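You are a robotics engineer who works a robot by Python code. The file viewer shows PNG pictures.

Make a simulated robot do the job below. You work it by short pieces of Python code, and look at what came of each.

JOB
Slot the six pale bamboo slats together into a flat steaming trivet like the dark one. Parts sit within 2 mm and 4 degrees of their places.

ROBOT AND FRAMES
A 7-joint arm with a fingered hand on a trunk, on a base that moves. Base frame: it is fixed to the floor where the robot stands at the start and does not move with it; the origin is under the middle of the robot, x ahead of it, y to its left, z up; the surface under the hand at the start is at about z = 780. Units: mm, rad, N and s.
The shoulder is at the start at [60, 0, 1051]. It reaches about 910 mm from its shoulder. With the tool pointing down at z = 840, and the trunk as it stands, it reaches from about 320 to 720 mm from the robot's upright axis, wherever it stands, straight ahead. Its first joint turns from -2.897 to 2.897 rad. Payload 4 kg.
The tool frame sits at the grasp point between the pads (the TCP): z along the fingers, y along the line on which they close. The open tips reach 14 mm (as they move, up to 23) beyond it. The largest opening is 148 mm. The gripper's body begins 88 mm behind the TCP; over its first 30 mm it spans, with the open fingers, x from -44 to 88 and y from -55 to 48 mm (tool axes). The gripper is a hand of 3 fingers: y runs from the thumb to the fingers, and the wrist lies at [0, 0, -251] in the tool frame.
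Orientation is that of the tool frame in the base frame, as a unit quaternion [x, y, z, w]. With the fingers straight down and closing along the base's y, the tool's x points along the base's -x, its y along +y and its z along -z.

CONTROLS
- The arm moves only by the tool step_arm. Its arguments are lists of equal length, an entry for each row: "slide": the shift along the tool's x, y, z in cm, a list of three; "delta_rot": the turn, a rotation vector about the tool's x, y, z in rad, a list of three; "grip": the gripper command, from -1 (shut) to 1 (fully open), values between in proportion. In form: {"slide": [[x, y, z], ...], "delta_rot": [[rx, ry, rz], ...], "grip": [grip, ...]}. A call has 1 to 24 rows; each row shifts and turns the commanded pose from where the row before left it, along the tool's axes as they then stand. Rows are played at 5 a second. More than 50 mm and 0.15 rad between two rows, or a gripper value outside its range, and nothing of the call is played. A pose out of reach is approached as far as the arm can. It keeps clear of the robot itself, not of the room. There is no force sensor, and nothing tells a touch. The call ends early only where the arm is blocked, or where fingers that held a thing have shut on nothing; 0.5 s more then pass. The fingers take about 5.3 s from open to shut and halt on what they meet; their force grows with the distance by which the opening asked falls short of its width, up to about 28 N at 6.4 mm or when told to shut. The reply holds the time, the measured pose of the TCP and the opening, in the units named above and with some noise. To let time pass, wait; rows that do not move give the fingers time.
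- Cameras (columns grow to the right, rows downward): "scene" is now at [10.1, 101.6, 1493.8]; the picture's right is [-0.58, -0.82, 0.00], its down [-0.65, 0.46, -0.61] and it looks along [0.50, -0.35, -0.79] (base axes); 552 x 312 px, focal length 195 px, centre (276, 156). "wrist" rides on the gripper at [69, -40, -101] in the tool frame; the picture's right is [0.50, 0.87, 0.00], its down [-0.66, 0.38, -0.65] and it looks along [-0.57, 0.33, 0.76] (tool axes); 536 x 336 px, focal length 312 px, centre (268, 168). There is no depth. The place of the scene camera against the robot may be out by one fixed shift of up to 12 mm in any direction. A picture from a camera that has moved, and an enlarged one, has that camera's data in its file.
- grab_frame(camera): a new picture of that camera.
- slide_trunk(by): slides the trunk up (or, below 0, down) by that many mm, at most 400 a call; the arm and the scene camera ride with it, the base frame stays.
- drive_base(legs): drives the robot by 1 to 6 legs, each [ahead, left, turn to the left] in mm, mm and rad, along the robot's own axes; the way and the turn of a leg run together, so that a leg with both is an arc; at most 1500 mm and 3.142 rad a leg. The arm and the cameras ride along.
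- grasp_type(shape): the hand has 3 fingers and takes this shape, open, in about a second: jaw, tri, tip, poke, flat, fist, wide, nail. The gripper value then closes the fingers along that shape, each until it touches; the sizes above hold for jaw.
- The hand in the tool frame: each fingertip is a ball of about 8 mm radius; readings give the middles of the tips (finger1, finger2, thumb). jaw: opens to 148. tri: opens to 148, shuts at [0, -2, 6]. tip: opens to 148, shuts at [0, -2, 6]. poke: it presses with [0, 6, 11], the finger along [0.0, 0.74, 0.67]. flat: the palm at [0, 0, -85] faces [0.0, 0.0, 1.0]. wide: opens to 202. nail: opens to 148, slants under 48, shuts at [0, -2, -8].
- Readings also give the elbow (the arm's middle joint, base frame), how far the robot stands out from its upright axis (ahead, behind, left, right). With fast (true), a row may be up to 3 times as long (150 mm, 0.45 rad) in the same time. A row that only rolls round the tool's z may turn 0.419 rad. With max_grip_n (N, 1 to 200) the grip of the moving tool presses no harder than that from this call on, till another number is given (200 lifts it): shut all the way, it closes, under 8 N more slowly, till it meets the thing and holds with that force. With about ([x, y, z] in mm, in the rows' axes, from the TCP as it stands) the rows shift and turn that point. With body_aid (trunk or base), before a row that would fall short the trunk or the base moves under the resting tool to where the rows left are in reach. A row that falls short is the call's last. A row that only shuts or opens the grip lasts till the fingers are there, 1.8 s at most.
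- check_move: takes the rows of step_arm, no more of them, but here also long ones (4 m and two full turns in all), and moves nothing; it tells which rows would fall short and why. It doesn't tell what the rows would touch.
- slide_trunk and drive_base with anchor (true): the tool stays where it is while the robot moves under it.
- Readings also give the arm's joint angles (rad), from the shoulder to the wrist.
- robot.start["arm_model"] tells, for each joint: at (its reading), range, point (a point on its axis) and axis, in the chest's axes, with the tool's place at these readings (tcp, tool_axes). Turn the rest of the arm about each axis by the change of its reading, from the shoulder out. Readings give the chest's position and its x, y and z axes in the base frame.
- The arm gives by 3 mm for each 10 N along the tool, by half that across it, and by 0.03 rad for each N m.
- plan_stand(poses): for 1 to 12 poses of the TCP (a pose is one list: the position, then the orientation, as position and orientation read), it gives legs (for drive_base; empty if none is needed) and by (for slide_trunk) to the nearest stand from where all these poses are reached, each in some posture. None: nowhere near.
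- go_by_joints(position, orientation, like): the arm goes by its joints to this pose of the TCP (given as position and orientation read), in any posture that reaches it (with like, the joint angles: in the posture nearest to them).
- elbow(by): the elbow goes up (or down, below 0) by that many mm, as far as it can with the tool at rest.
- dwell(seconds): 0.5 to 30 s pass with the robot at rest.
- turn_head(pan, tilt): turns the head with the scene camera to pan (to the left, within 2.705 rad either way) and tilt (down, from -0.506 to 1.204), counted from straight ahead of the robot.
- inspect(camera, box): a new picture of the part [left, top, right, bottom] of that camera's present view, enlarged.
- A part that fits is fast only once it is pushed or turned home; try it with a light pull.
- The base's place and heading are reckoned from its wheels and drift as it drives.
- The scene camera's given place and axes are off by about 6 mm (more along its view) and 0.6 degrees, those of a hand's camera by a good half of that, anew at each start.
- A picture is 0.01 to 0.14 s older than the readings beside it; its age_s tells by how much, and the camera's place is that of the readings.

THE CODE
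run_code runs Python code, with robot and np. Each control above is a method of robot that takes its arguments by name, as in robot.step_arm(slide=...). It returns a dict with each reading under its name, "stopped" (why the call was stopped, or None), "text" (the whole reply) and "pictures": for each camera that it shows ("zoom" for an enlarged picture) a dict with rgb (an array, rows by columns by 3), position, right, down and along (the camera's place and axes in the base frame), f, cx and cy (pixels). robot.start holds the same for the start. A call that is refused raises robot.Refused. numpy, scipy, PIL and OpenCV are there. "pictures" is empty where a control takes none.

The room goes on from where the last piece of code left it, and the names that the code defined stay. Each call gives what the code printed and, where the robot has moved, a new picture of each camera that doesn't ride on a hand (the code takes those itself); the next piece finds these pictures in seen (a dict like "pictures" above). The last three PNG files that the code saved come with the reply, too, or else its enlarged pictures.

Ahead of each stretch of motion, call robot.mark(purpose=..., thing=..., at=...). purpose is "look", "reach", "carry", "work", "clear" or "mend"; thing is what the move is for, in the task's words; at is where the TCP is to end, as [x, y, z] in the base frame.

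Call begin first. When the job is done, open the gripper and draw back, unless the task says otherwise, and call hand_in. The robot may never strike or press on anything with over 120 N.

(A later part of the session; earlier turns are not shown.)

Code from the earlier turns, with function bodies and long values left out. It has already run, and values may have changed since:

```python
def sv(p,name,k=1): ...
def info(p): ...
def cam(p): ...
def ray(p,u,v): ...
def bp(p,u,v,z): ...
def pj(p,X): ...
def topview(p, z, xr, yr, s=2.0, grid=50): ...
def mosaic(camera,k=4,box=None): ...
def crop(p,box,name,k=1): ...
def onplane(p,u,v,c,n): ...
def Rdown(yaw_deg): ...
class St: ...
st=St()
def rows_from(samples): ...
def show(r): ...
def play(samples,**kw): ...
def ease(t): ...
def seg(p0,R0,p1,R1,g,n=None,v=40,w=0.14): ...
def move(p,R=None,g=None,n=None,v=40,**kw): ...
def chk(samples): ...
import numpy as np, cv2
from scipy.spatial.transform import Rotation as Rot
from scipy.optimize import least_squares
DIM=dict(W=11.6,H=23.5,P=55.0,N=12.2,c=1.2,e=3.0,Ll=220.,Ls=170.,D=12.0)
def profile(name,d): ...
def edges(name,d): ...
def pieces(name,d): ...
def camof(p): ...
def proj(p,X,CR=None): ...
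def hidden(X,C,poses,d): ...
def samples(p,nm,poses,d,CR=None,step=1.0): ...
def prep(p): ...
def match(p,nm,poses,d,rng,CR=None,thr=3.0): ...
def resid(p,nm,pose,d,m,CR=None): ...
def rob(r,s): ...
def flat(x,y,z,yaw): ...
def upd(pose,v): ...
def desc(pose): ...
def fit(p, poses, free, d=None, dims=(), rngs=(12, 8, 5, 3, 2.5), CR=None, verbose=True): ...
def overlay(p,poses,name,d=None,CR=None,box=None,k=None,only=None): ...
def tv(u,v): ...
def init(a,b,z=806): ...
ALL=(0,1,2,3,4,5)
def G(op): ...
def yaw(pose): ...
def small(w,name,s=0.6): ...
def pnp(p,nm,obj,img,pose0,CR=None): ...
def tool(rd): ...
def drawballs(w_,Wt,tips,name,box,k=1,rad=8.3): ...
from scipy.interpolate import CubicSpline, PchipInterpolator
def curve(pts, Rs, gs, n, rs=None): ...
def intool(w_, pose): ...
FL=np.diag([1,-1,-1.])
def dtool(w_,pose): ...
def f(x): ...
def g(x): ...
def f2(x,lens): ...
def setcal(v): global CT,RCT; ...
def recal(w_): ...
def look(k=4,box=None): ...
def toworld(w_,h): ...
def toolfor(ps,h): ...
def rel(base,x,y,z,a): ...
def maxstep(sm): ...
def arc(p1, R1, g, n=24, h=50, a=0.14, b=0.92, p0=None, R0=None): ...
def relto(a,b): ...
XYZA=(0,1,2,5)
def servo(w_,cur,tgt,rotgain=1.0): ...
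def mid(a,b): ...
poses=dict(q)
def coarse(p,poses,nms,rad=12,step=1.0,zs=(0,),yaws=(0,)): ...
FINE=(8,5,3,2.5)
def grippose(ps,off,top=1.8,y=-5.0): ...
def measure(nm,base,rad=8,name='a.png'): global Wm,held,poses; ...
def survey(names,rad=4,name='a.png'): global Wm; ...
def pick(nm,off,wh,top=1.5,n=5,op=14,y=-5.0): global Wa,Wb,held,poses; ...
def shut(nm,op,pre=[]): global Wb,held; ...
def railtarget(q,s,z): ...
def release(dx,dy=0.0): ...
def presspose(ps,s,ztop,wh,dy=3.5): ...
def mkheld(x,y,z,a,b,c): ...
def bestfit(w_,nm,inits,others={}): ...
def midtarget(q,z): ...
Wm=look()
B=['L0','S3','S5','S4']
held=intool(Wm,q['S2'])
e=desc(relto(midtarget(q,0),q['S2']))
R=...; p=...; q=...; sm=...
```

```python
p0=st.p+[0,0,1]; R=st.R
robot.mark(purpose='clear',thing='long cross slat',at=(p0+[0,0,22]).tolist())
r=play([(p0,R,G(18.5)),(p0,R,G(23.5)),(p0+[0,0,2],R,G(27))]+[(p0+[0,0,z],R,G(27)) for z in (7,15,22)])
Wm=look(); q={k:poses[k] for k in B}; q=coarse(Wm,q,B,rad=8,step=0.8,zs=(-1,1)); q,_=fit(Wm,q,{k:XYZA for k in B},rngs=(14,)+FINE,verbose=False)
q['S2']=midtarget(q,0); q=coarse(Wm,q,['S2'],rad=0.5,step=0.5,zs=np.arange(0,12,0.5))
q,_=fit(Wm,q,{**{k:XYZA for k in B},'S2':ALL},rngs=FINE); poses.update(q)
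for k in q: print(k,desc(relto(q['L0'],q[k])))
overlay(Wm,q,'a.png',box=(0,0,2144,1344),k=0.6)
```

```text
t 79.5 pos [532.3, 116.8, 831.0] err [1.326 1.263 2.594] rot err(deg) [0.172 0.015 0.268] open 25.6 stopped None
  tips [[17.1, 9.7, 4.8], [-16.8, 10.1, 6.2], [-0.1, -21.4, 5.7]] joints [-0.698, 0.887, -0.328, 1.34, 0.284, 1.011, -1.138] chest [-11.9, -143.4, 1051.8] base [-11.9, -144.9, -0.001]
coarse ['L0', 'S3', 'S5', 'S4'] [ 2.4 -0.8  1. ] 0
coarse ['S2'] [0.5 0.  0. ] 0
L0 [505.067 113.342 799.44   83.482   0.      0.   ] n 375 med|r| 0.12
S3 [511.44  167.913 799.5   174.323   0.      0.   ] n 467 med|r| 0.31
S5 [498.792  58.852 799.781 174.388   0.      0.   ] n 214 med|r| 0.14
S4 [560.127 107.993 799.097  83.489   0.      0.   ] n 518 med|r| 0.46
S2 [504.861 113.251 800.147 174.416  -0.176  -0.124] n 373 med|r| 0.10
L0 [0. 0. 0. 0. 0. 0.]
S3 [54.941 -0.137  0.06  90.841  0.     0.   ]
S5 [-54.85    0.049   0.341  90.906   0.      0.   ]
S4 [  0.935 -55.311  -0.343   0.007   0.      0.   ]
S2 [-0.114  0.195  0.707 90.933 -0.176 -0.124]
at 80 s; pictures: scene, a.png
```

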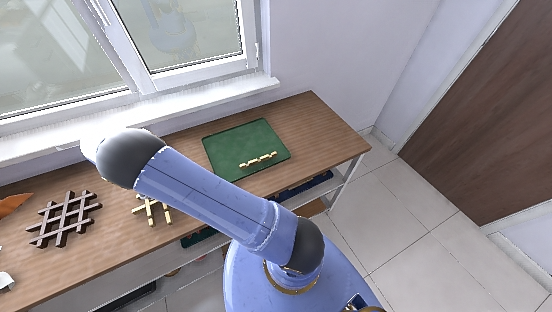

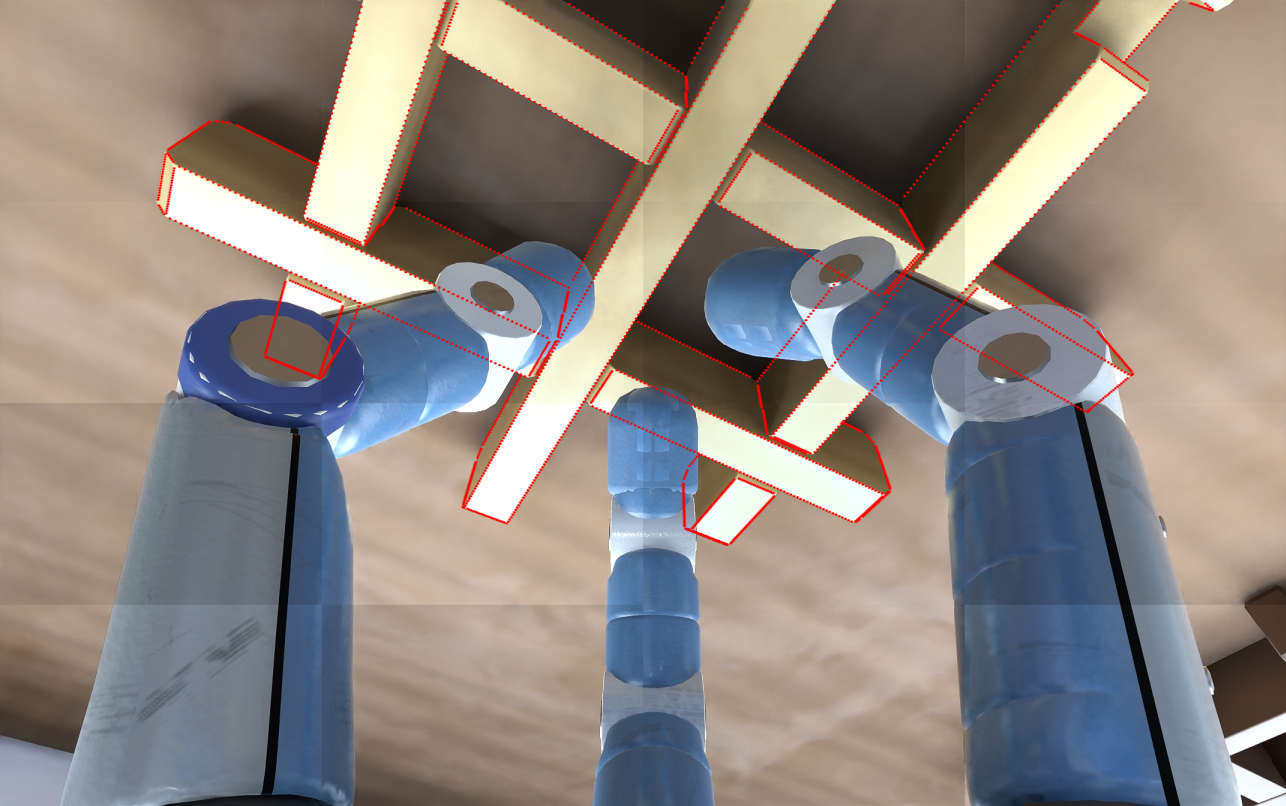

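```python
pg,Rg=grippose(poses['S1'],27.5,0.0)
def ry(a): return Rot.from_euler('y',a,degrees=True).as_matrix()
R1=Rg@ry(90); print(R1)
ps=np.array([470,-262,896.])
R2=Rg@ry(-90)
seq=[(pg+[0,0,35],Rg,0),(pg,Rg,0),(ps+[0,0,10],Rg@ry(45),0),(ps,R1,0),(ps-50*R1[:,2],R1,0),(ps-65*R1[:,2]+[0,0,70],Rg@ry(50),0),(ps+[0,0,115],Rg,0),(ps+87*R1[:,2]+[0,0,70],Rg@ry(-50),0),(ps+72*R1[:,2],R2,0),(ps+22*R1[:,2],R2,0),(ps+22*R1[:,2]+[0,0,40],R2,0),(np.array([452,90,835.]),Rdown(84),0)]
for i in range(2,len(seq)+1):
    try: print(i,chk(seq[:i]).split('\n')[0])
    except robot.Refused as e: print(i,e)
Sx=mosaic('scene',6,[110,104,302,234]); sv(Sx,'b.png',1)
```

```text
[[ 0.     0.987  0.162]
 [ 0.    -0.162  0.987]
 [ 1.     0.    -0.   ]]
2 every row is in reach
3 every row is in reach
4 every row is in reach
5 every row is in reach
6 every row is in reach
7 every row is in reach
8 every row is in reach
9 every row is in reach
10 every row is in reach
11 every row is in reach
12 every row is in reach
at 80 s; pictures: scene, b.png
```

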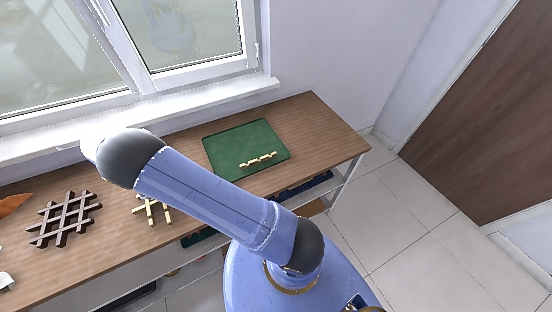

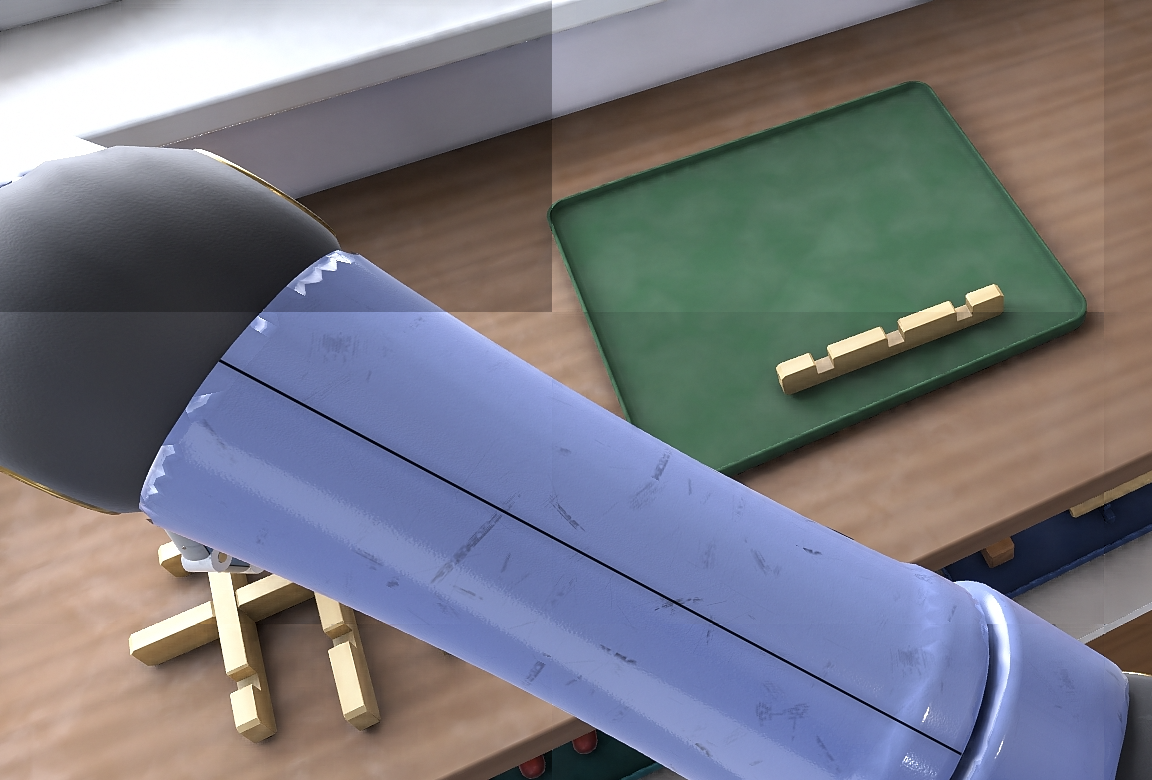

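```python
robot.mark(purpose='reach',thing='last slat (front rail)',at=pg.tolist())
sm=arc(pg+[-0.5,-2,31],Rg,G(34),n=18,h=22,a=0.04,b=0.96); print(maxstep(sm))
r=play(sm)
Wh=look(); asm={k:poses[k] for k in ['L0','S2','S3','S4','S5']}
q=coarse(Wh,poses,['S1'],rad=20,zs=(-1,1))
q,_=fit(Wh,q,{'S1':XYZA},rngs=(12,)+FINE); d=dtool(Wh,q['S1']); print(d)
overlay(Wh,q,'b.png',box=(0,0,2144,1344),k=0.4,only=['S1'])
def shut(nm,op,pre=[]):
    global held,Wb
    d=dtool(Wa,poses[nm])
    play(pre+[(pre[-1][0] if pre else st.p,pre[-1][1] if pre else st.R,G(op))])
    Wb=look(); q=bestfit(Wb,nm,[mkheld(d[0],d[1]+y,d[2]+z,0.6,0,-3) for y in (-1,0,1) for z in (-2.2,-1)]); held=intool(Wb,q[nm])
    overlay(Wb,q,'a.png',box=(0,0,2144,1344),k=0.6,only=[nm])
if abs(d[0]+27.5)<5 and abs(d[1]+5)<5:
    poses['S1']=q['S1']; pick('S1',27.5,Wh,top=0.5,n=5,op=0,y=-5.5)
```

```text
(np.float64(30.507761705111914), np.float64(0.1289108039958213))
t 83.6 pos [459.2, -259.2, 837.3] err [-0.415  1.209  1.3  ] rot err(deg) [ 0.275  0.384 -0.106] open 34.0 stopped None
  tips [[21.8, 12.3, 5.5], [-20.6, 12.0, 5.7], [0.0, -24.5, 5.8]] joints [-0.312, 0.667, -0.744, 1.953, 0.641, 0.78, -0.637] chest [-11.9, -143.4, 1052.3] base [-11.9, -144.9, -0.001]
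coarse ['S1'] [ 0. -1. -1.] 0
S1 [ 450.414 -285.991  803.937   80.301    0.       0.   ] n 923 med|r| 0.15
[-27.42   -4.438  32.641   0.206  -0.171  -0.424]
t 84.9 pos [460.4, -258.1, 803.4] err [-0.156  2.257 -0.411] rot err(deg) [ 0.113  0.397 -0.207] open 34.0 stopped None
  tips [[21.8, 12.3, 5.5], [-20.6, 12.0, 5.7], [0.0, -24.5, 5.8]] joints [-0.262, 0.73, -0.679, 1.953, 0.695, 0.714, -0.677] chest [-11.8, -143.4, 1052.3] base [-11.9, -144.9, -0.001]
coarse ['S1'] [0. 1. 0.] 0
S1 [ 450.251 -285.086  804.123   80.276    0.       0.   ] n 1046 med|r| 0.21
[-26.678  -5.977  -0.232   0.275  -0.08   -0.398]
t 87.0 pos [460.3, -258.0, 803.5] err [-0.256  2.357 -0.311] rot err(deg) [ 0.275  0.384 -0.207] open 16.0 stopped None
  tips [[4.2, 5.4, 4.7], [-7.1, 6.1, 2.2], [-0.1, -17.2, 5.1]] joints [-0.262, 0.73, -0.677, 1.955, 0.695, 0.714, -0.679] chest [-11.8, -143.4, 1052.3] base [-11.9, -144.9, -0.001]
score 902 held [-28.012  -5.365  -1.79    1.338   0.804  -3.088]
at 87 s; pictures: scene, b.png, a.png
```

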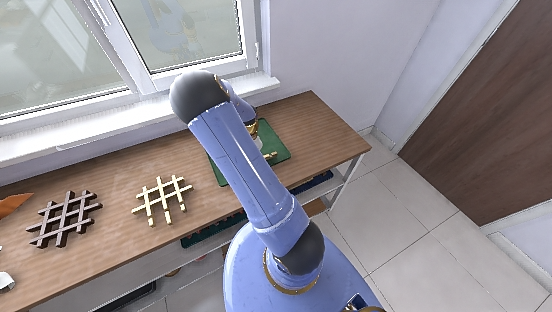

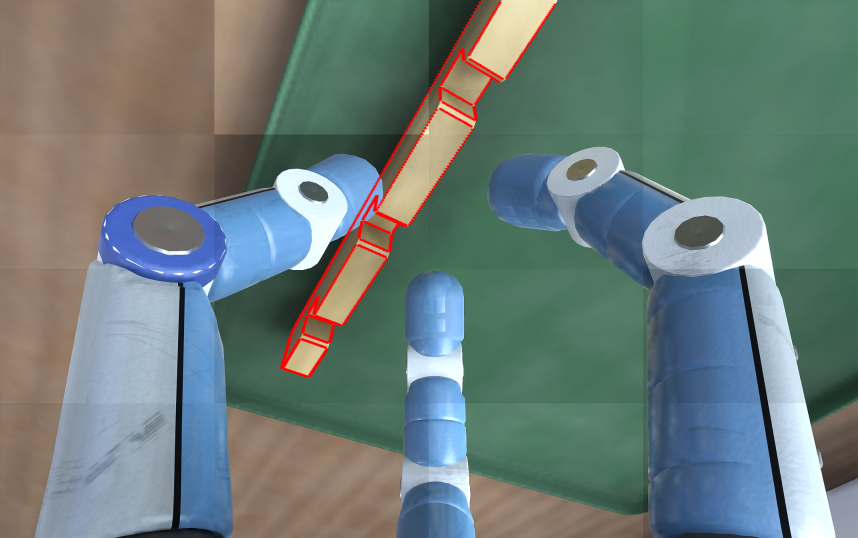

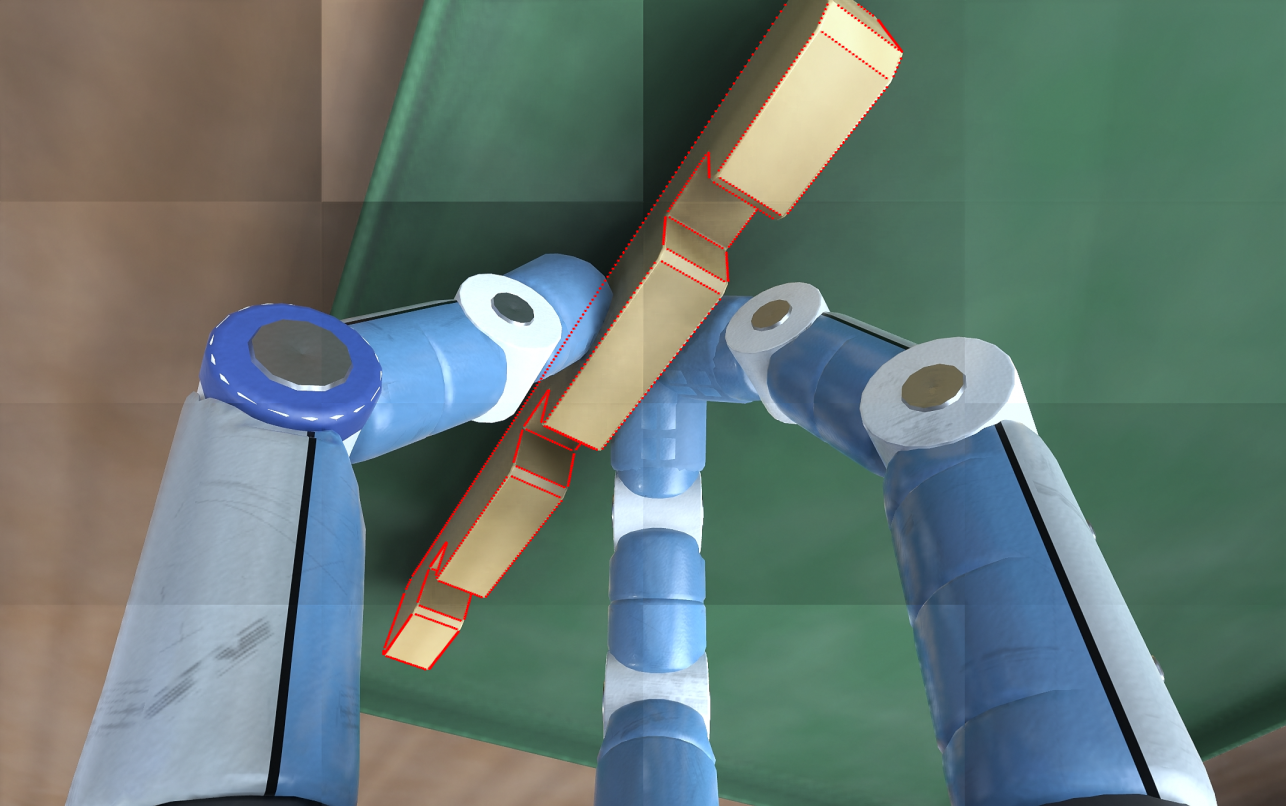

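```python
ZF=780.2
dirz=-np.array([np.cos(np.radians(82)),np.sin(np.radians(82)),0]); up=np.array([0,0,1.]); Rs=np.c_[up,np.cross(dirz,up),dirz]
stand=(np.array([470,-272,ZF+87.5]),Rs)
p,R=toolfor((stand[0]+[0,0,8],Rs),held); print(p)
rv=Rot.from_matrix(st.R.T@R).as_rotvec(); A_,_=edges('S1',DIM); Vh=A_@held[1].T+held[0]
sm=[]; n=22
for k in range(1,n+1):
    t=k/n; u=ease(np.clip((t-0.07)/0.88,0,1)); Q=st.R@Rot.from_rotvec(rv*u).as_matrix(); x=st.p+(p-st.p)*u
    marg=np.interp(t,[0,0.045,0.1,0.2,0.6,1],[0,6,17,24,20,8]); x[2]=ZF+marg-(Vh@Q.T)[:,2].min(); sm.append((x,Q,-1))
print(np.array([s[0][2] for s in sm]),maxstep(sm),chk(sm))
robot.mark(purpose='carry',thing='last slat, stood on end to turn it over',at=(p-[0,0,8]).tolist())
r=play(sm); print(r['elbow'])
Wm=look(); q=bestfit(Wm,'S1',[held]); held=intool(Wm,q['S1'])
def standinfo(ps): 
    V=A_@ps[1].T+ps[0]; print('centre',ps[0],'lean deg',np.degrees(ps[1][:2,0]*np.sign(ps[1][2,0])),'foot z',V[:,2].min())
standinfo(q['S1']); overlay(Wm,q,'a.png',box=(0,0,2144,1344),k=0.6)
Sx=mosaic('scene',6,[200,100,384,204]); sv(Sx,'b.png',1)
```

```text
[ 474.879 -270.226  903.801]
[809.918 820.641 829.754 839.125 847.481 855.244 863.537 872.013 880.321 888.128 895.141 901.505 906.741 909.968 911.741 912.335 911.921 910.727
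 909.015 907.059 905.165 903.801] (np.float64(10.724501357983065), np.float64(0.1065763995949131)) every row is in reach
fingertips at the last pose, as now bent (base frame): [[481.0, -265.0, 908.0], [482.0, -266.0, 897.0], [459.0, -262.0, 904.0]]
t 91.8 pos [474.7, -267.6, 904.7] err [-0.179  2.626  0.899] rot err(deg) [-0.059 -0.071 -0.027] open 15.4 stopped None
  tips [[4.3, 5.1, 3.5], [-7.3, 5.5, 3.1], [-0.1, -17.2, 5.1]] joints [0.822, 1.189, 0.124, 1.302, 0.932, 1.881, -1.009] chest [-11.4, -143.8, 1049.6] base [-11.9, -144.9, -0.001]
[274.7, -380.1, 1141.4]
score 811 held [-28.073  -6.125  -1.434   1.952   1.052  -3.752]
centre [ 468.871 -270.908  875.776] lean deg [ 0.555 -0.226] foot z 788.2276840915165
at 92 s; pictures: scene, a.png, b.png
```

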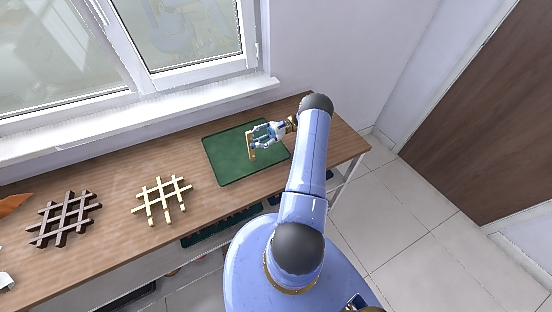

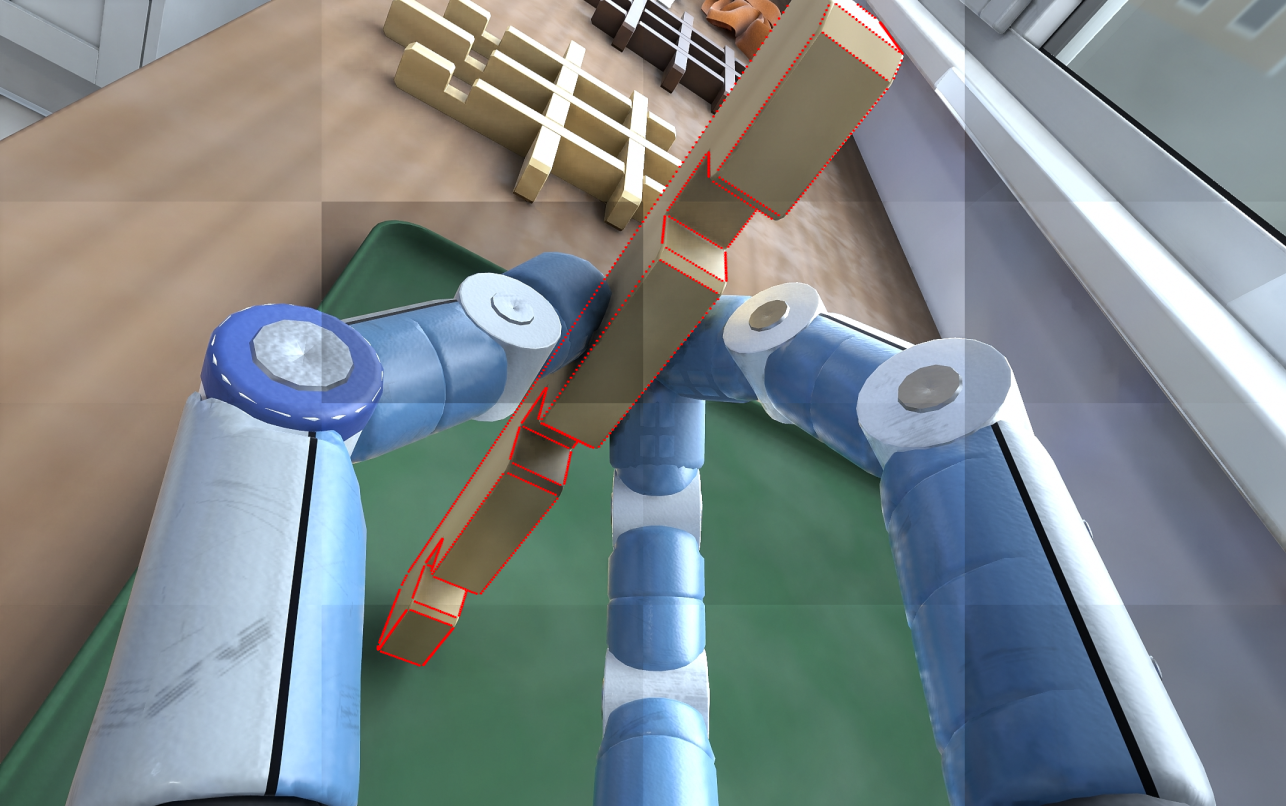

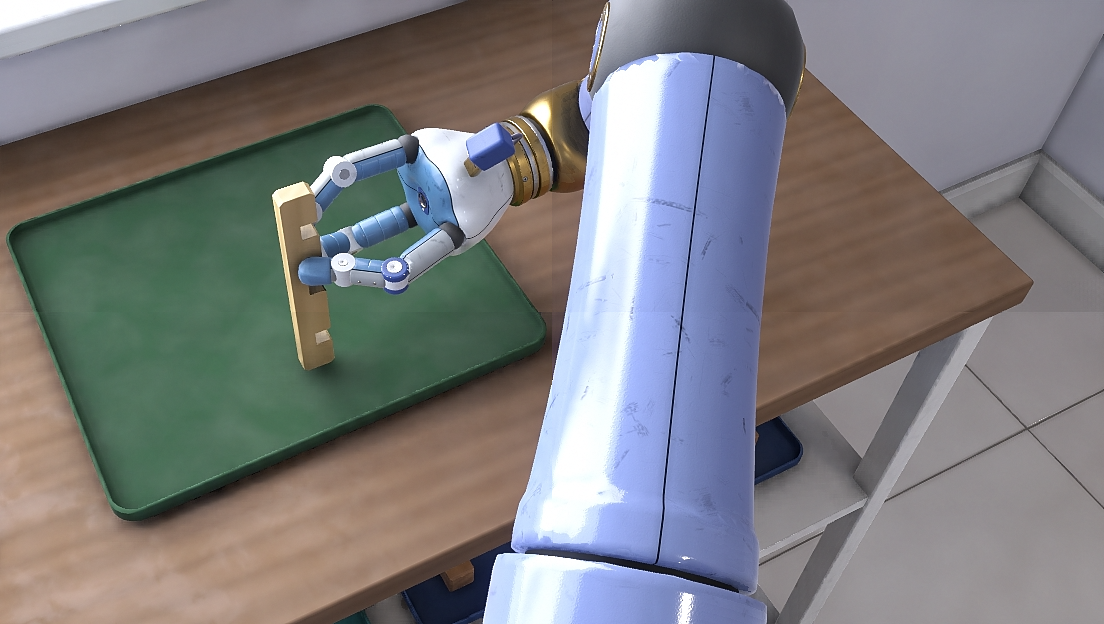

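```python
asm={k:flat(*v[0][:2],799.5,yaw(v)) for k,v in asm.items()}
def rigid(w_,ps,rngs=(6,4,3,2)):
    ps=dict(ps)
    for rng in rngs:
        c=ps['L0'][0].copy(); M={k:match(w_,k,ps,DIM,rng) for k in ps}
        def ap(x):
            Q=Rot.from_rotvec(np.radians(x[3:])).as_matrix(); return {k:(Q@(v[0]-c)+c+x[:3],Q@v[1]) for k,v in ps.items()}
        s=least_squares(lambda x:np.concatenate([rob(resid(w_,k,v,DIM,M[k]),0.8) for k,v in ap(x).items()]),np.zeros(6)); ps=ap(s.x)
    print(desc(ps['L0']),np.median(np.abs(s.fun))); return ps
aa=rigid(Wm,coarse(Wm,asm,list(asm),rad=10,step=1,zs=(0,)))
x=relto(aa['L0'],q['S1']); print('lean in frame axes',np.degrees(x[1][:2,0]),'foot above tray',x[0][2]-87.5+799.5-ZF)
overlay(Wm,aa,'a.png')
```

```text
coarse ['L0', 'S2', 'S3', 'S4', 'S5'] [-1.  5.  0.] 0
[503.562 117.045 799.757  84.058  -0.062   0.513] 0.39192452239360454
lean in frame axes [-0.105 -0.063] foot above tray 8.286266818579065
at 92 s; pictures: a.png
```

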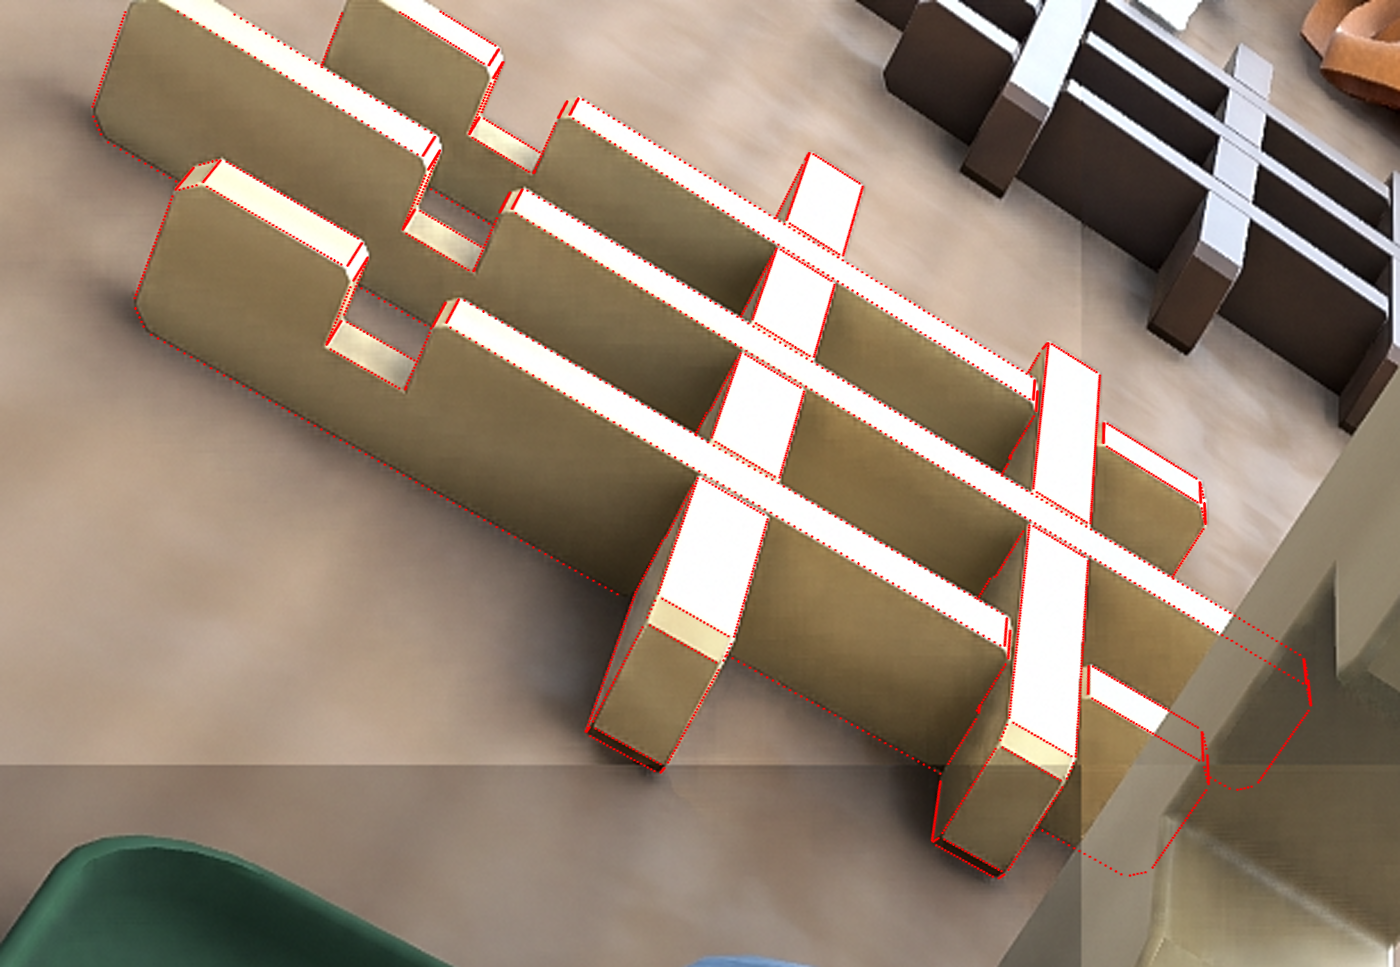

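```python
p0=st.p.copy(); R=st.R
r=play([(p0-[0,0,z],R,-1) for z in (3.5,6.5,8.2,9.0)])
Wm=look(); q=bestfit(Wm,'S1',[held]); held=intool(Wm,q['S1']); standinfo(q['S1'])
aa=rigid(Wm,coarse(Wm,aa,list(asm),rad=3,step=1,zs=(-1,0,1))); x=relto(aa['L0'],q['S1']); print('lean',np.degrees(x[1][:2,0]),'foot',x[0][2]-87.5+799.5-ZF)
r=play([(st.p,R,-1)],max_grip_n=3)
Wm=look(); q=bestfit(Wm,'S1',[held,(held[0]+[0,0,1.5],held[1])]); held=intool(Wm,q['S1']); standinfo(q['S1'])
overlay(Wm,q,'a.png',box=(0,0,2144,1344),k=0.6)
Sx=mosaic('scene',6,[220,120,312,172]); sv(Sx,'b.png',2)
```

```text
t 92.9 pos [476.1, -267.9, 896.5] err [1.221 2.326 1.699] rot err(deg) [0.174 0.035 0.089] open 15.3 stopped None
  tips [[4.3, 5.1, 3.5], [-7.3, 5.5, 3.1], [-0.1, -17.2, 5.1]] joints [0.897, 1.229, 0.25, 1.281, 0.845, 1.822, -0.963] chest [-11.1, -143.3, 1049.9] base [-11.9, -144.9, -0.001]
score 800 held [-27.199  -6.073  -1.639   1.674   0.638  -3.634]
centre [ 469.593 -271.097  868.321] lean deg [0.358 0.023] foot z 780.7591579520735
coarse ['L0', 'S2', 'S3', 'S4', 'S5'] [1. 0. 0.] 0
[504.252 117.085 799.653  84.038  -0.106   0.533] 0.41123304256068893
lean [0.166 0.179] foot 1.2386178531619407
t 93.6 pos [474.7, -269.1, 896.5] err [-0.179  1.126  1.699] rot err(deg) [ 0.061  0.039 -0.026] open 15.0 stopped None
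  tips [[4.9, 5.3, 4.2], [-7.7, 6.4, 3.1], [0.4, -18.6, 6.1]] joints [0.897, 1.229, 0.25, 1.281, 0.843, 1.822, -0.963] chest [-11.0, -143.3, 1049.7] base [-11.9, -144.9, -0.001]
score 813 held [-26.537  -6.188  -1.313   1.721   0.509  -4.007]
centre [ 469.263 -271.55   868.951] lean deg [0.428 0.208] foot z 781.3144905213835
at 94 s; pictures: scene, a.png, b.png
```

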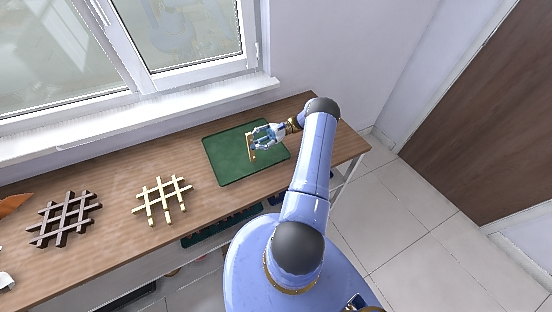

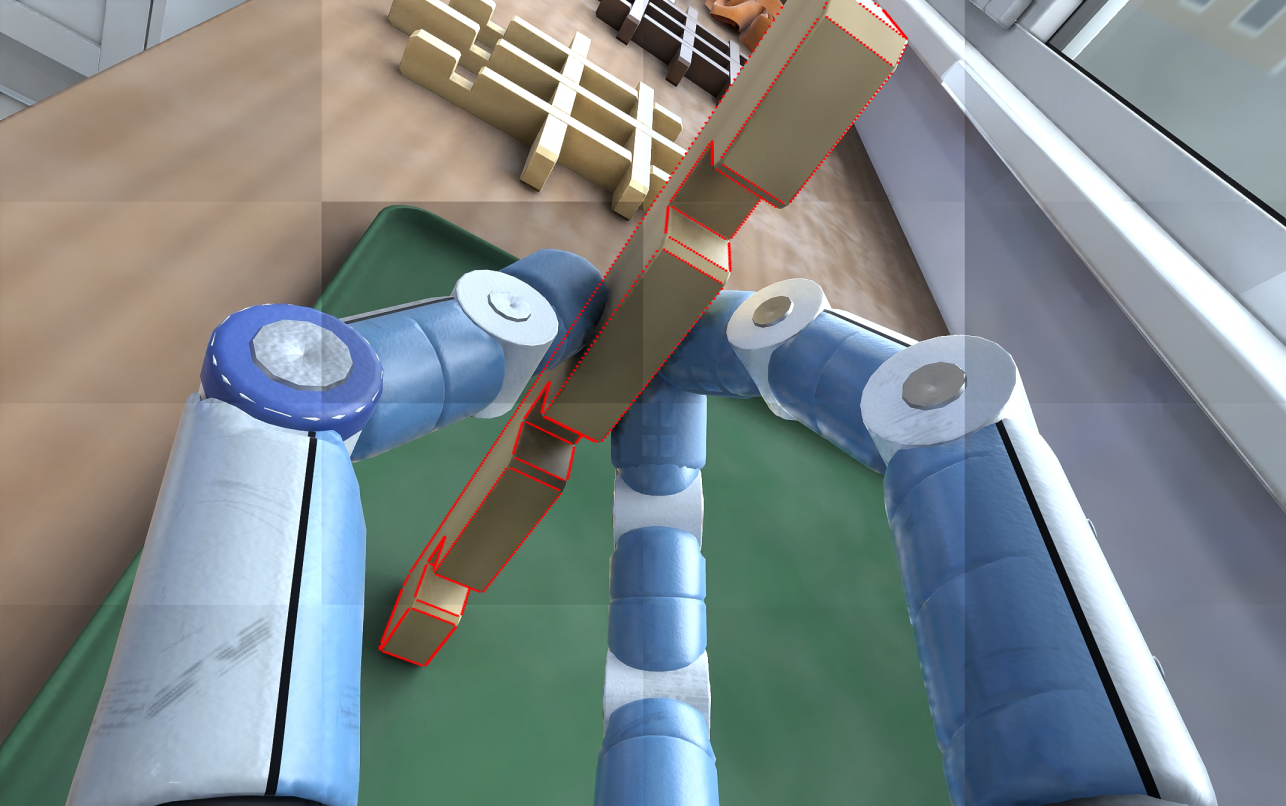

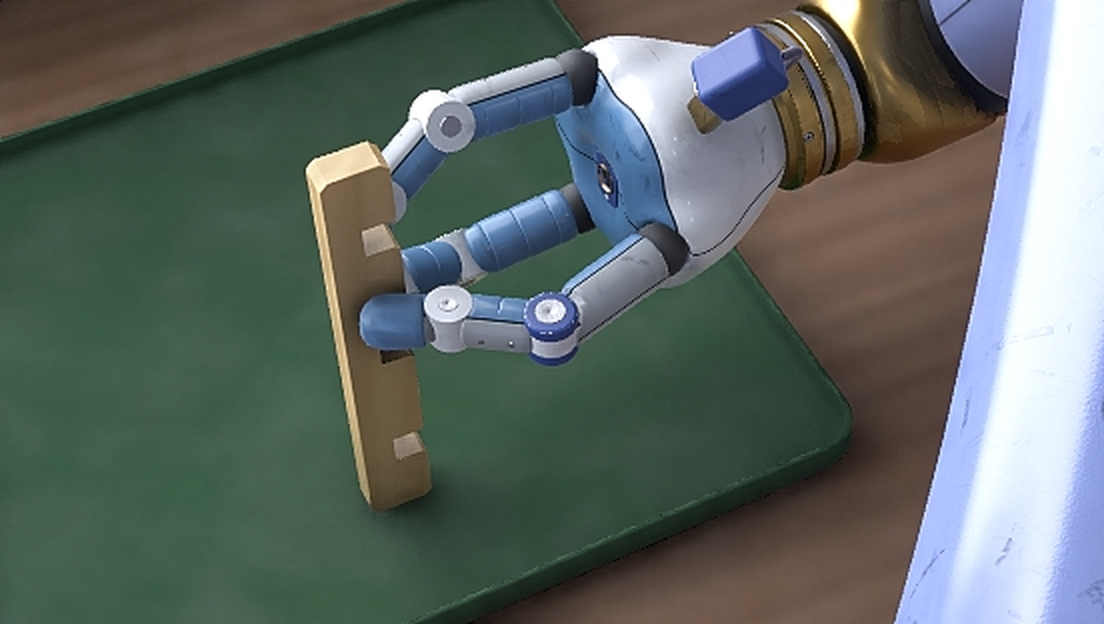

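```python
robot.mark(purpose='clear',thing='last slat standing on end',at=(st.p-40*st.R[:,2]).tolist())
r=play([(st.p,st.R,G(o)) for o in (19,24,32)])
Wm=look(); q=bestfit(Wm,'S1',[held]+[(held[0]+v,held[1]) for v in ([0,1,0],[0,-1,0],[0,0,1.5],[1,0,0])]); standinfo(q['S1'])
overlay(Wm,q,'a.png',box=(0,0,2144,1344),k=0.6)
```

```text
t 95.3 pos [475.1, -269.1, 896.1] err [0.221 1.126 1.299] rot err(deg) [-0.055  0.045  0.087] open 31.2 stopped None
  tips [[20.1, 12.4, 6.1], [-18.9, 12.1, 6.5], [0.2, -24.4, 5.5]] joints [0.895, 1.229, 0.248, 1.281, 0.843, 1.82, -0.965] chest [-10.8, -143.3, 1049.8] base [-11.9, -144.9, -0.001]
score 834 held [-25.422  -6.216  -1.69    1.837   0.904  -3.86 ]
centre [ 469.23  -271.638  869.686] lean deg [ 0.552 -0.057] foot z 782.1230297822241
at 96 s; pictures: scene, a.png
```

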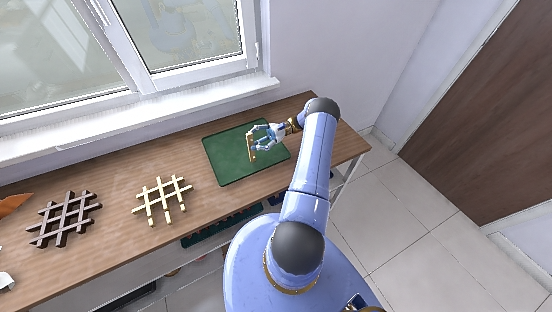

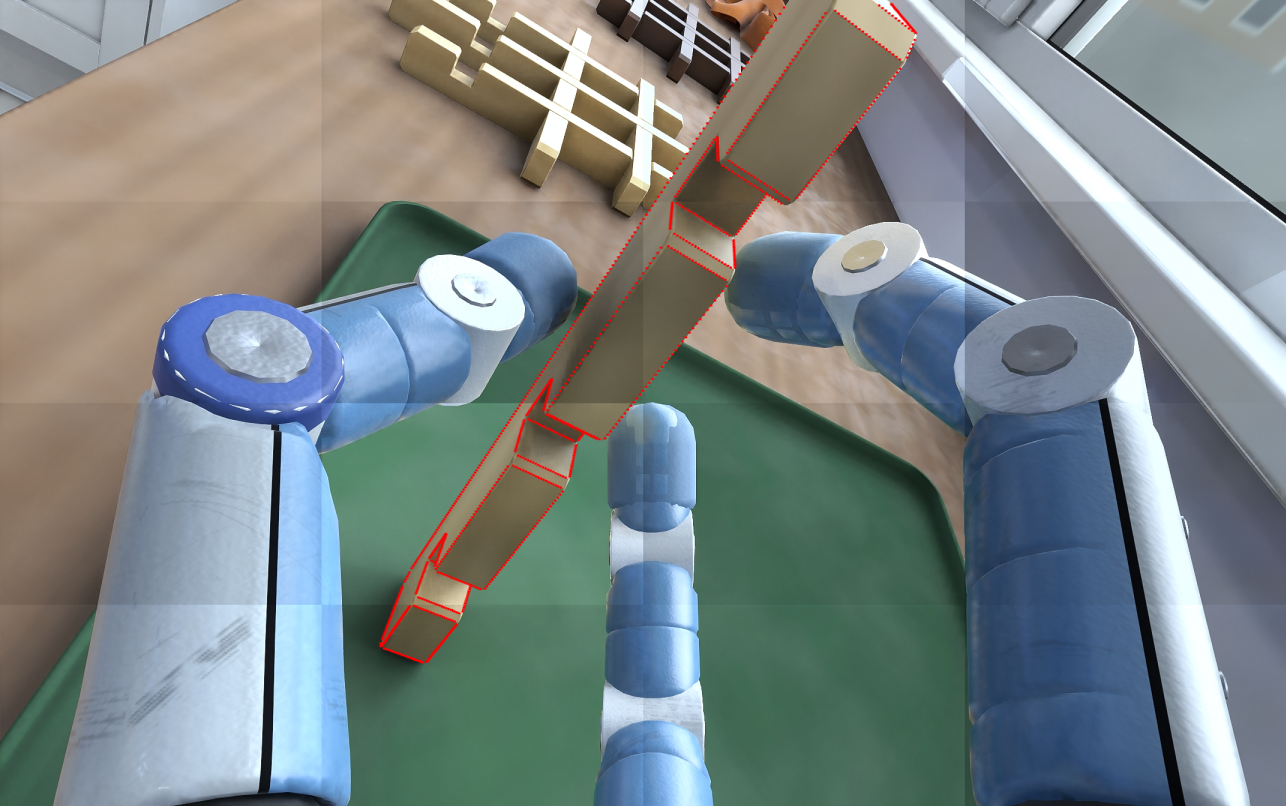

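```python
S1s=q['S1']; d=-S1s[1][:,2]; d[2]=0; d/=np.linalg.norm(d); yb=np.degrees(np.arctan2(d[1],d[0])); print(yb)
c=S1s[0]+12*d; zc=869.0
F1=(np.r_[(c+12*d)[:2],zc],np.c_[-up,np.cross(d,-up),d])
Rb=Rdown(yb); E=Rot.from_matrix((Rb@ry(90)).T@st.R).as_rotvec()
inc=np.array([0,0.06,0.12]+[0.148]*19+[0.10,0.05]); inc*=np.pi/inc.sum(); th=90-np.degrees(np.cumsum(inc))
lat=Rb[:,1]; u0=(st.p-c)@d; l0=(st.p-c)@lat
kk=[0,1,2,4,7,10,13,16,19,22,24]
U=PchipInterpolator(kk,[u0,u0-8,u0-22,-54,-66,-44,0,44,68,68,56]); Zz=PchipInterpolator(kk,[st.p[2],st.p[2],st.p[2]+1,908,955,994,1006,994,955,910,897])
sm=[]
for k in range(1,25):
    x=c+U(k)*d+(l0+(7.5-l0)*min(1,k/6))*lat; x[2]=Zz(k)
    sm.append((x,Rb@ry(th[k-1])@Rot.from_rotvec(E*(1-k/24)).as_matrix(),G(44)))
def clear(x,Q):
    pts=[];rad=[]
    for a in (30,150,270):
        e=np.array([np.cos(np.radians(a)),np.sin(np.radians(a)),0])
        for r_,z_ in ((30,7),(40,-11),(55,-40),(38,-85)): pts.append(e*r_+[0,0,z_]); rad.append(11)
    pts+= [np.array([0,0,-110.]),np.array([72,-42,-105.])]; rad+=[50,25]
    X=(np.array(pts)@Q.T+x-np.r_[c[:2],zc])@np.c_[d,lat,up]
    return (np.linalg.norm(np.maximum(np.abs(X)-[12,6,87.5],0),axis=1)-rad).min()
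print(np.array([clear(s[0],s[1]) for s in sm]).round(0),maxstep(sm),chk(sm))
```

```text
81.27117583172026
[ 3.  6. 14. 19. 21. 23. 25. 26. 29. 32. 33. 34. 34. 34. 33. 35. 35. 33. 31. 31. 34. 37. 36. 30.] (np.float64(18.128970841867755), np.float64(0.14745816584691307)) every row is in reach
fingertips at the last pose, as now bent (base frame): [[498.0, -211.0, 876.0], [498.0, -211.0, 918.0], [463.0, -206.0, 897.0]]
at 96 s; pictures: scene
```

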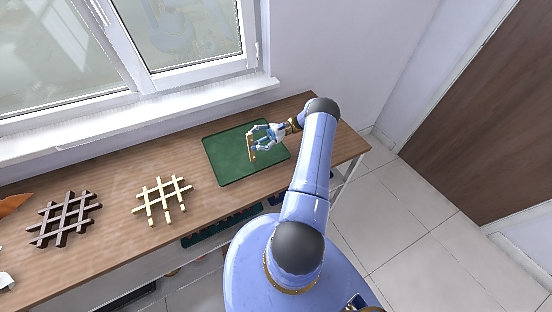

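```python
robot.mark(purpose='reach',thing='last slat, from its plain side',at=(F1[0]+[0,0,27.5]+5*lat).tolist())
r=play(sm); print(r['elbow'])
Wh=look(); overlay(Wh,{'F1':F1},'a.png',box=(0,0,2144,1344),k=0.6)
Sx=mosaic('scene',6,[130,104,314,208]); sv(Sx,'b.png',1)
```

```text
t 100.7 pos [487.9, -202.9, 898.1] err [0.937 2.664 1.1  ] rot err(deg) [ 0.184  0.158 -0.042] open 43.4 stopped None
  tips [[25.6, 15.4, 6.5], [-26.8, 15.5, 6.1], [0.1, -30.1, 6.3]] joints [-0.571, 1.159, -0.286, 1.487, -0.922, 1.663, 1.007] chest [-10.8, -143.1, 1049.8] base [-11.9, -144.9, -0.001]
[325.0, 19.8, 1155.3]
at 101 s; pictures: scene, a.png, b.png
```

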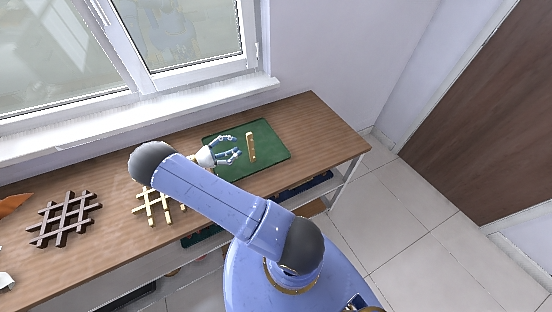

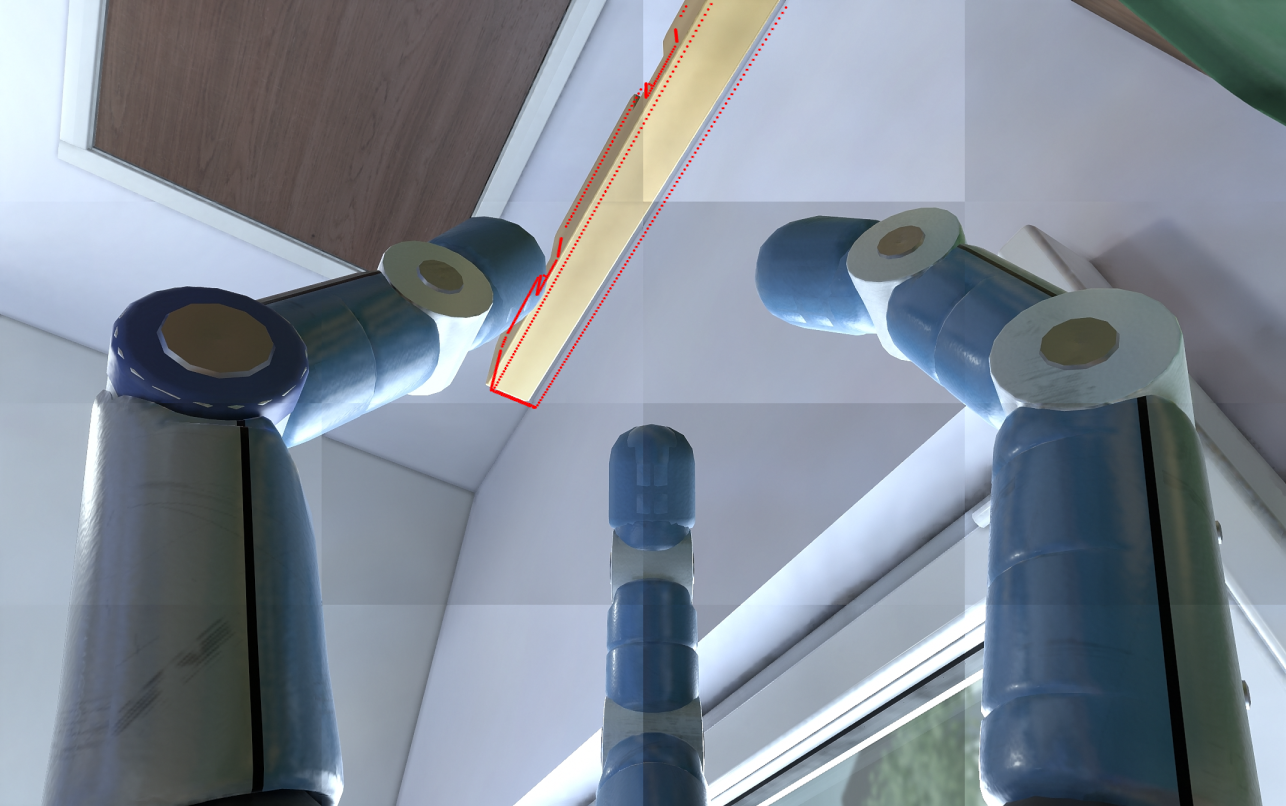

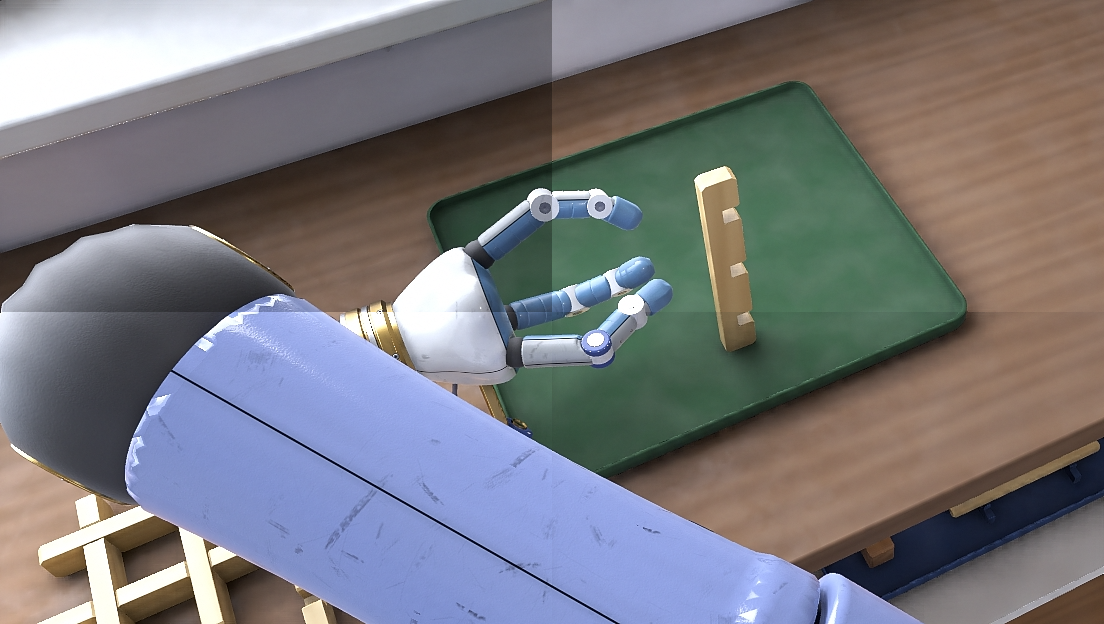

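```python
def remask(p):
    prep(p); b=cv2.GaussianBlur(p['rgb'].astype('float32'),(0,0),2)
    m=(b[...,2]>1.4*b[...,0])&(b[...,2]>b[...,1]+3)
    m=cv2.morphologyEx(m.astype('uint8'),cv2.MORPH_OPEN,np.ones((7,7),'uint8')); m=cv2.morphologyEx(m,cv2.MORPH_CLOSE,np.ones((41,41),'uint8'))
    p['mask']=cv2.dilate(m,np.ones((13,13),'uint8'))>0; return p
remask(Wh); q=coarse(Wh,{'F1':F1},['F1'],rad=5,step=0.5,zs=(-2,-1,0,1,2))
q,_=fit(Wh,q,{'F1':(0,1,2)},rngs=FINE); q,_=fit(Wh,q,{'F1':ALL},rngs=FINE); dd=dtool(Wh,q['F1']); print(dd); standinfo(q['F1'])
overlay(Wh,q,'b.png',box=(600,0,1500,800),k=0.8)
if np.linalg.norm(q['F1'][0]-F1[0])<5:
    p=st.p+st.R@np.array([dd[0]-27.5,dd[1]-27.5*np.radians(dd[3])+5.3,dd[2]-1.5])
    r=play(curve([st.p,p-22*st.R[:,2],p],[st.R]*3,[G(38),G(36)],7))
    Wa=remask(look()); q=coarse(Wa,q,['F1'],rad=3,step=0.5,zs=(-1.5,0,1.5)); q,_=fit(Wa,q,{'F1':(0,1,2)},rngs=FINE); q,_=fit(Wa,q,{'F1':ALL},rngs=FINE); dd=dtool(Wa,q['F1']); print(dd); standinfo(q['F1'])
    overlay(Wa,q,'a.png',box=(0,0,2144,1344),k=0.6)
```

```text
coarse ['F1'] [-1.5 -3.   2. ] 0
code52:7: UserWarning: Gimbal lock detected. Setting third angle to zero since it is not possible to uniquely determine all angles.
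  q,_=fit(Wh,q,{'F1':(0,1,2)},rngs=FINE); q,_=fit(Wh,q,{'F1':ALL},rngs=FINE); dd=dtool(Wh,q['F1']); print(dd); standinfo(q['F1'])
F1 [ 471.619 -254.733  874.288   81.271   90.       0.   ] n 355 med|r| 0.94
F1 [ 471.808 -256.192  874.416  -50.45    89.186 -131.831] n 407 med|r| 0.19
[22.533 -7.372 53.385  0.78  -0.628 -0.153]
centre [ 471.808 -256.192  874.416] lean deg [-0.518  0.628] foot z 786.8907030950593
at 101 s; pictures: b.png
```

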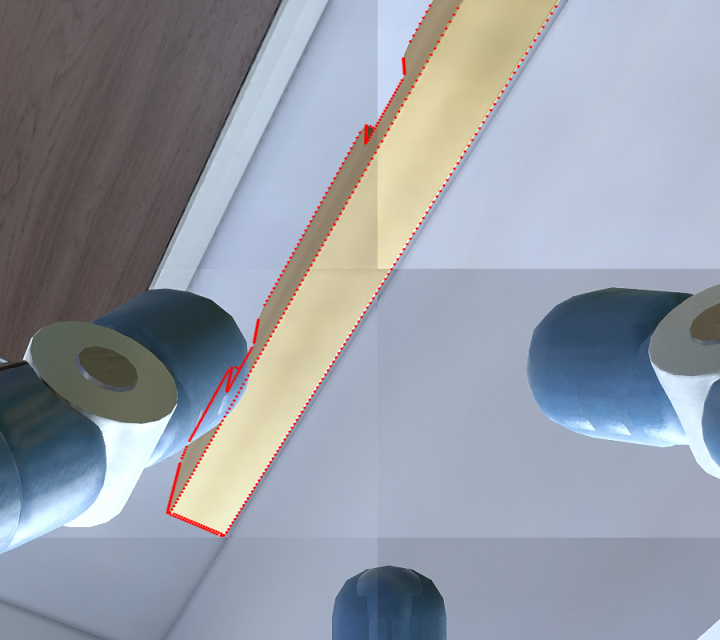

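```python
import warnings; warnings.filterwarnings('ignore')
C=np.array(Wh['position']); tipW=q['F1'][0]-84*q['F1'][1][:,0]; res=[]
for sc in (1.0,0.985,0.97,0.955,0.94,0.925):
    t_=C+(tipW-C)*sc; ps=(t_+84*q['F1'][1][:,0],q['F1'][1])
    a,_=fit(Wh,{'F1':ps},{'F1':ALL},rngs=(6,4,3,2.5),verbose=False); m=match(Wh,'F1',a,DIM,2.5); s_=(np.abs(resid(Wh,'F1',a['F1'],DIM,m))<0.8).sum()
    print(sc,s_,dtool(Wh,a['F1'])); res.append((s_,a))
a=max(res,key=lambda x:x[0])[1]
overlay(Wh,a,'a.png',box=(750,0,1400,720),k=1.5)
```

```text
1.0 374 [22.528 -7.371 53.388  0.781 -0.628 -0.153]
0.985 372 [22.522 -7.327 53.565  0.81  -0.74  -0.125]
0.97 370 [22.55  -7.328 53.552  0.815 -0.75  -0.137]
0.955 368 [22.542 -7.328 53.548  0.813 -0.741 -0.136]
0.94 209 [27.416 -7.283 53.757  1.479 -4.729 -0.368]
0.925 212 [27.407 -7.291 53.734  1.468 -4.709 -0.365]
at 101 s; pictures: a.png
```

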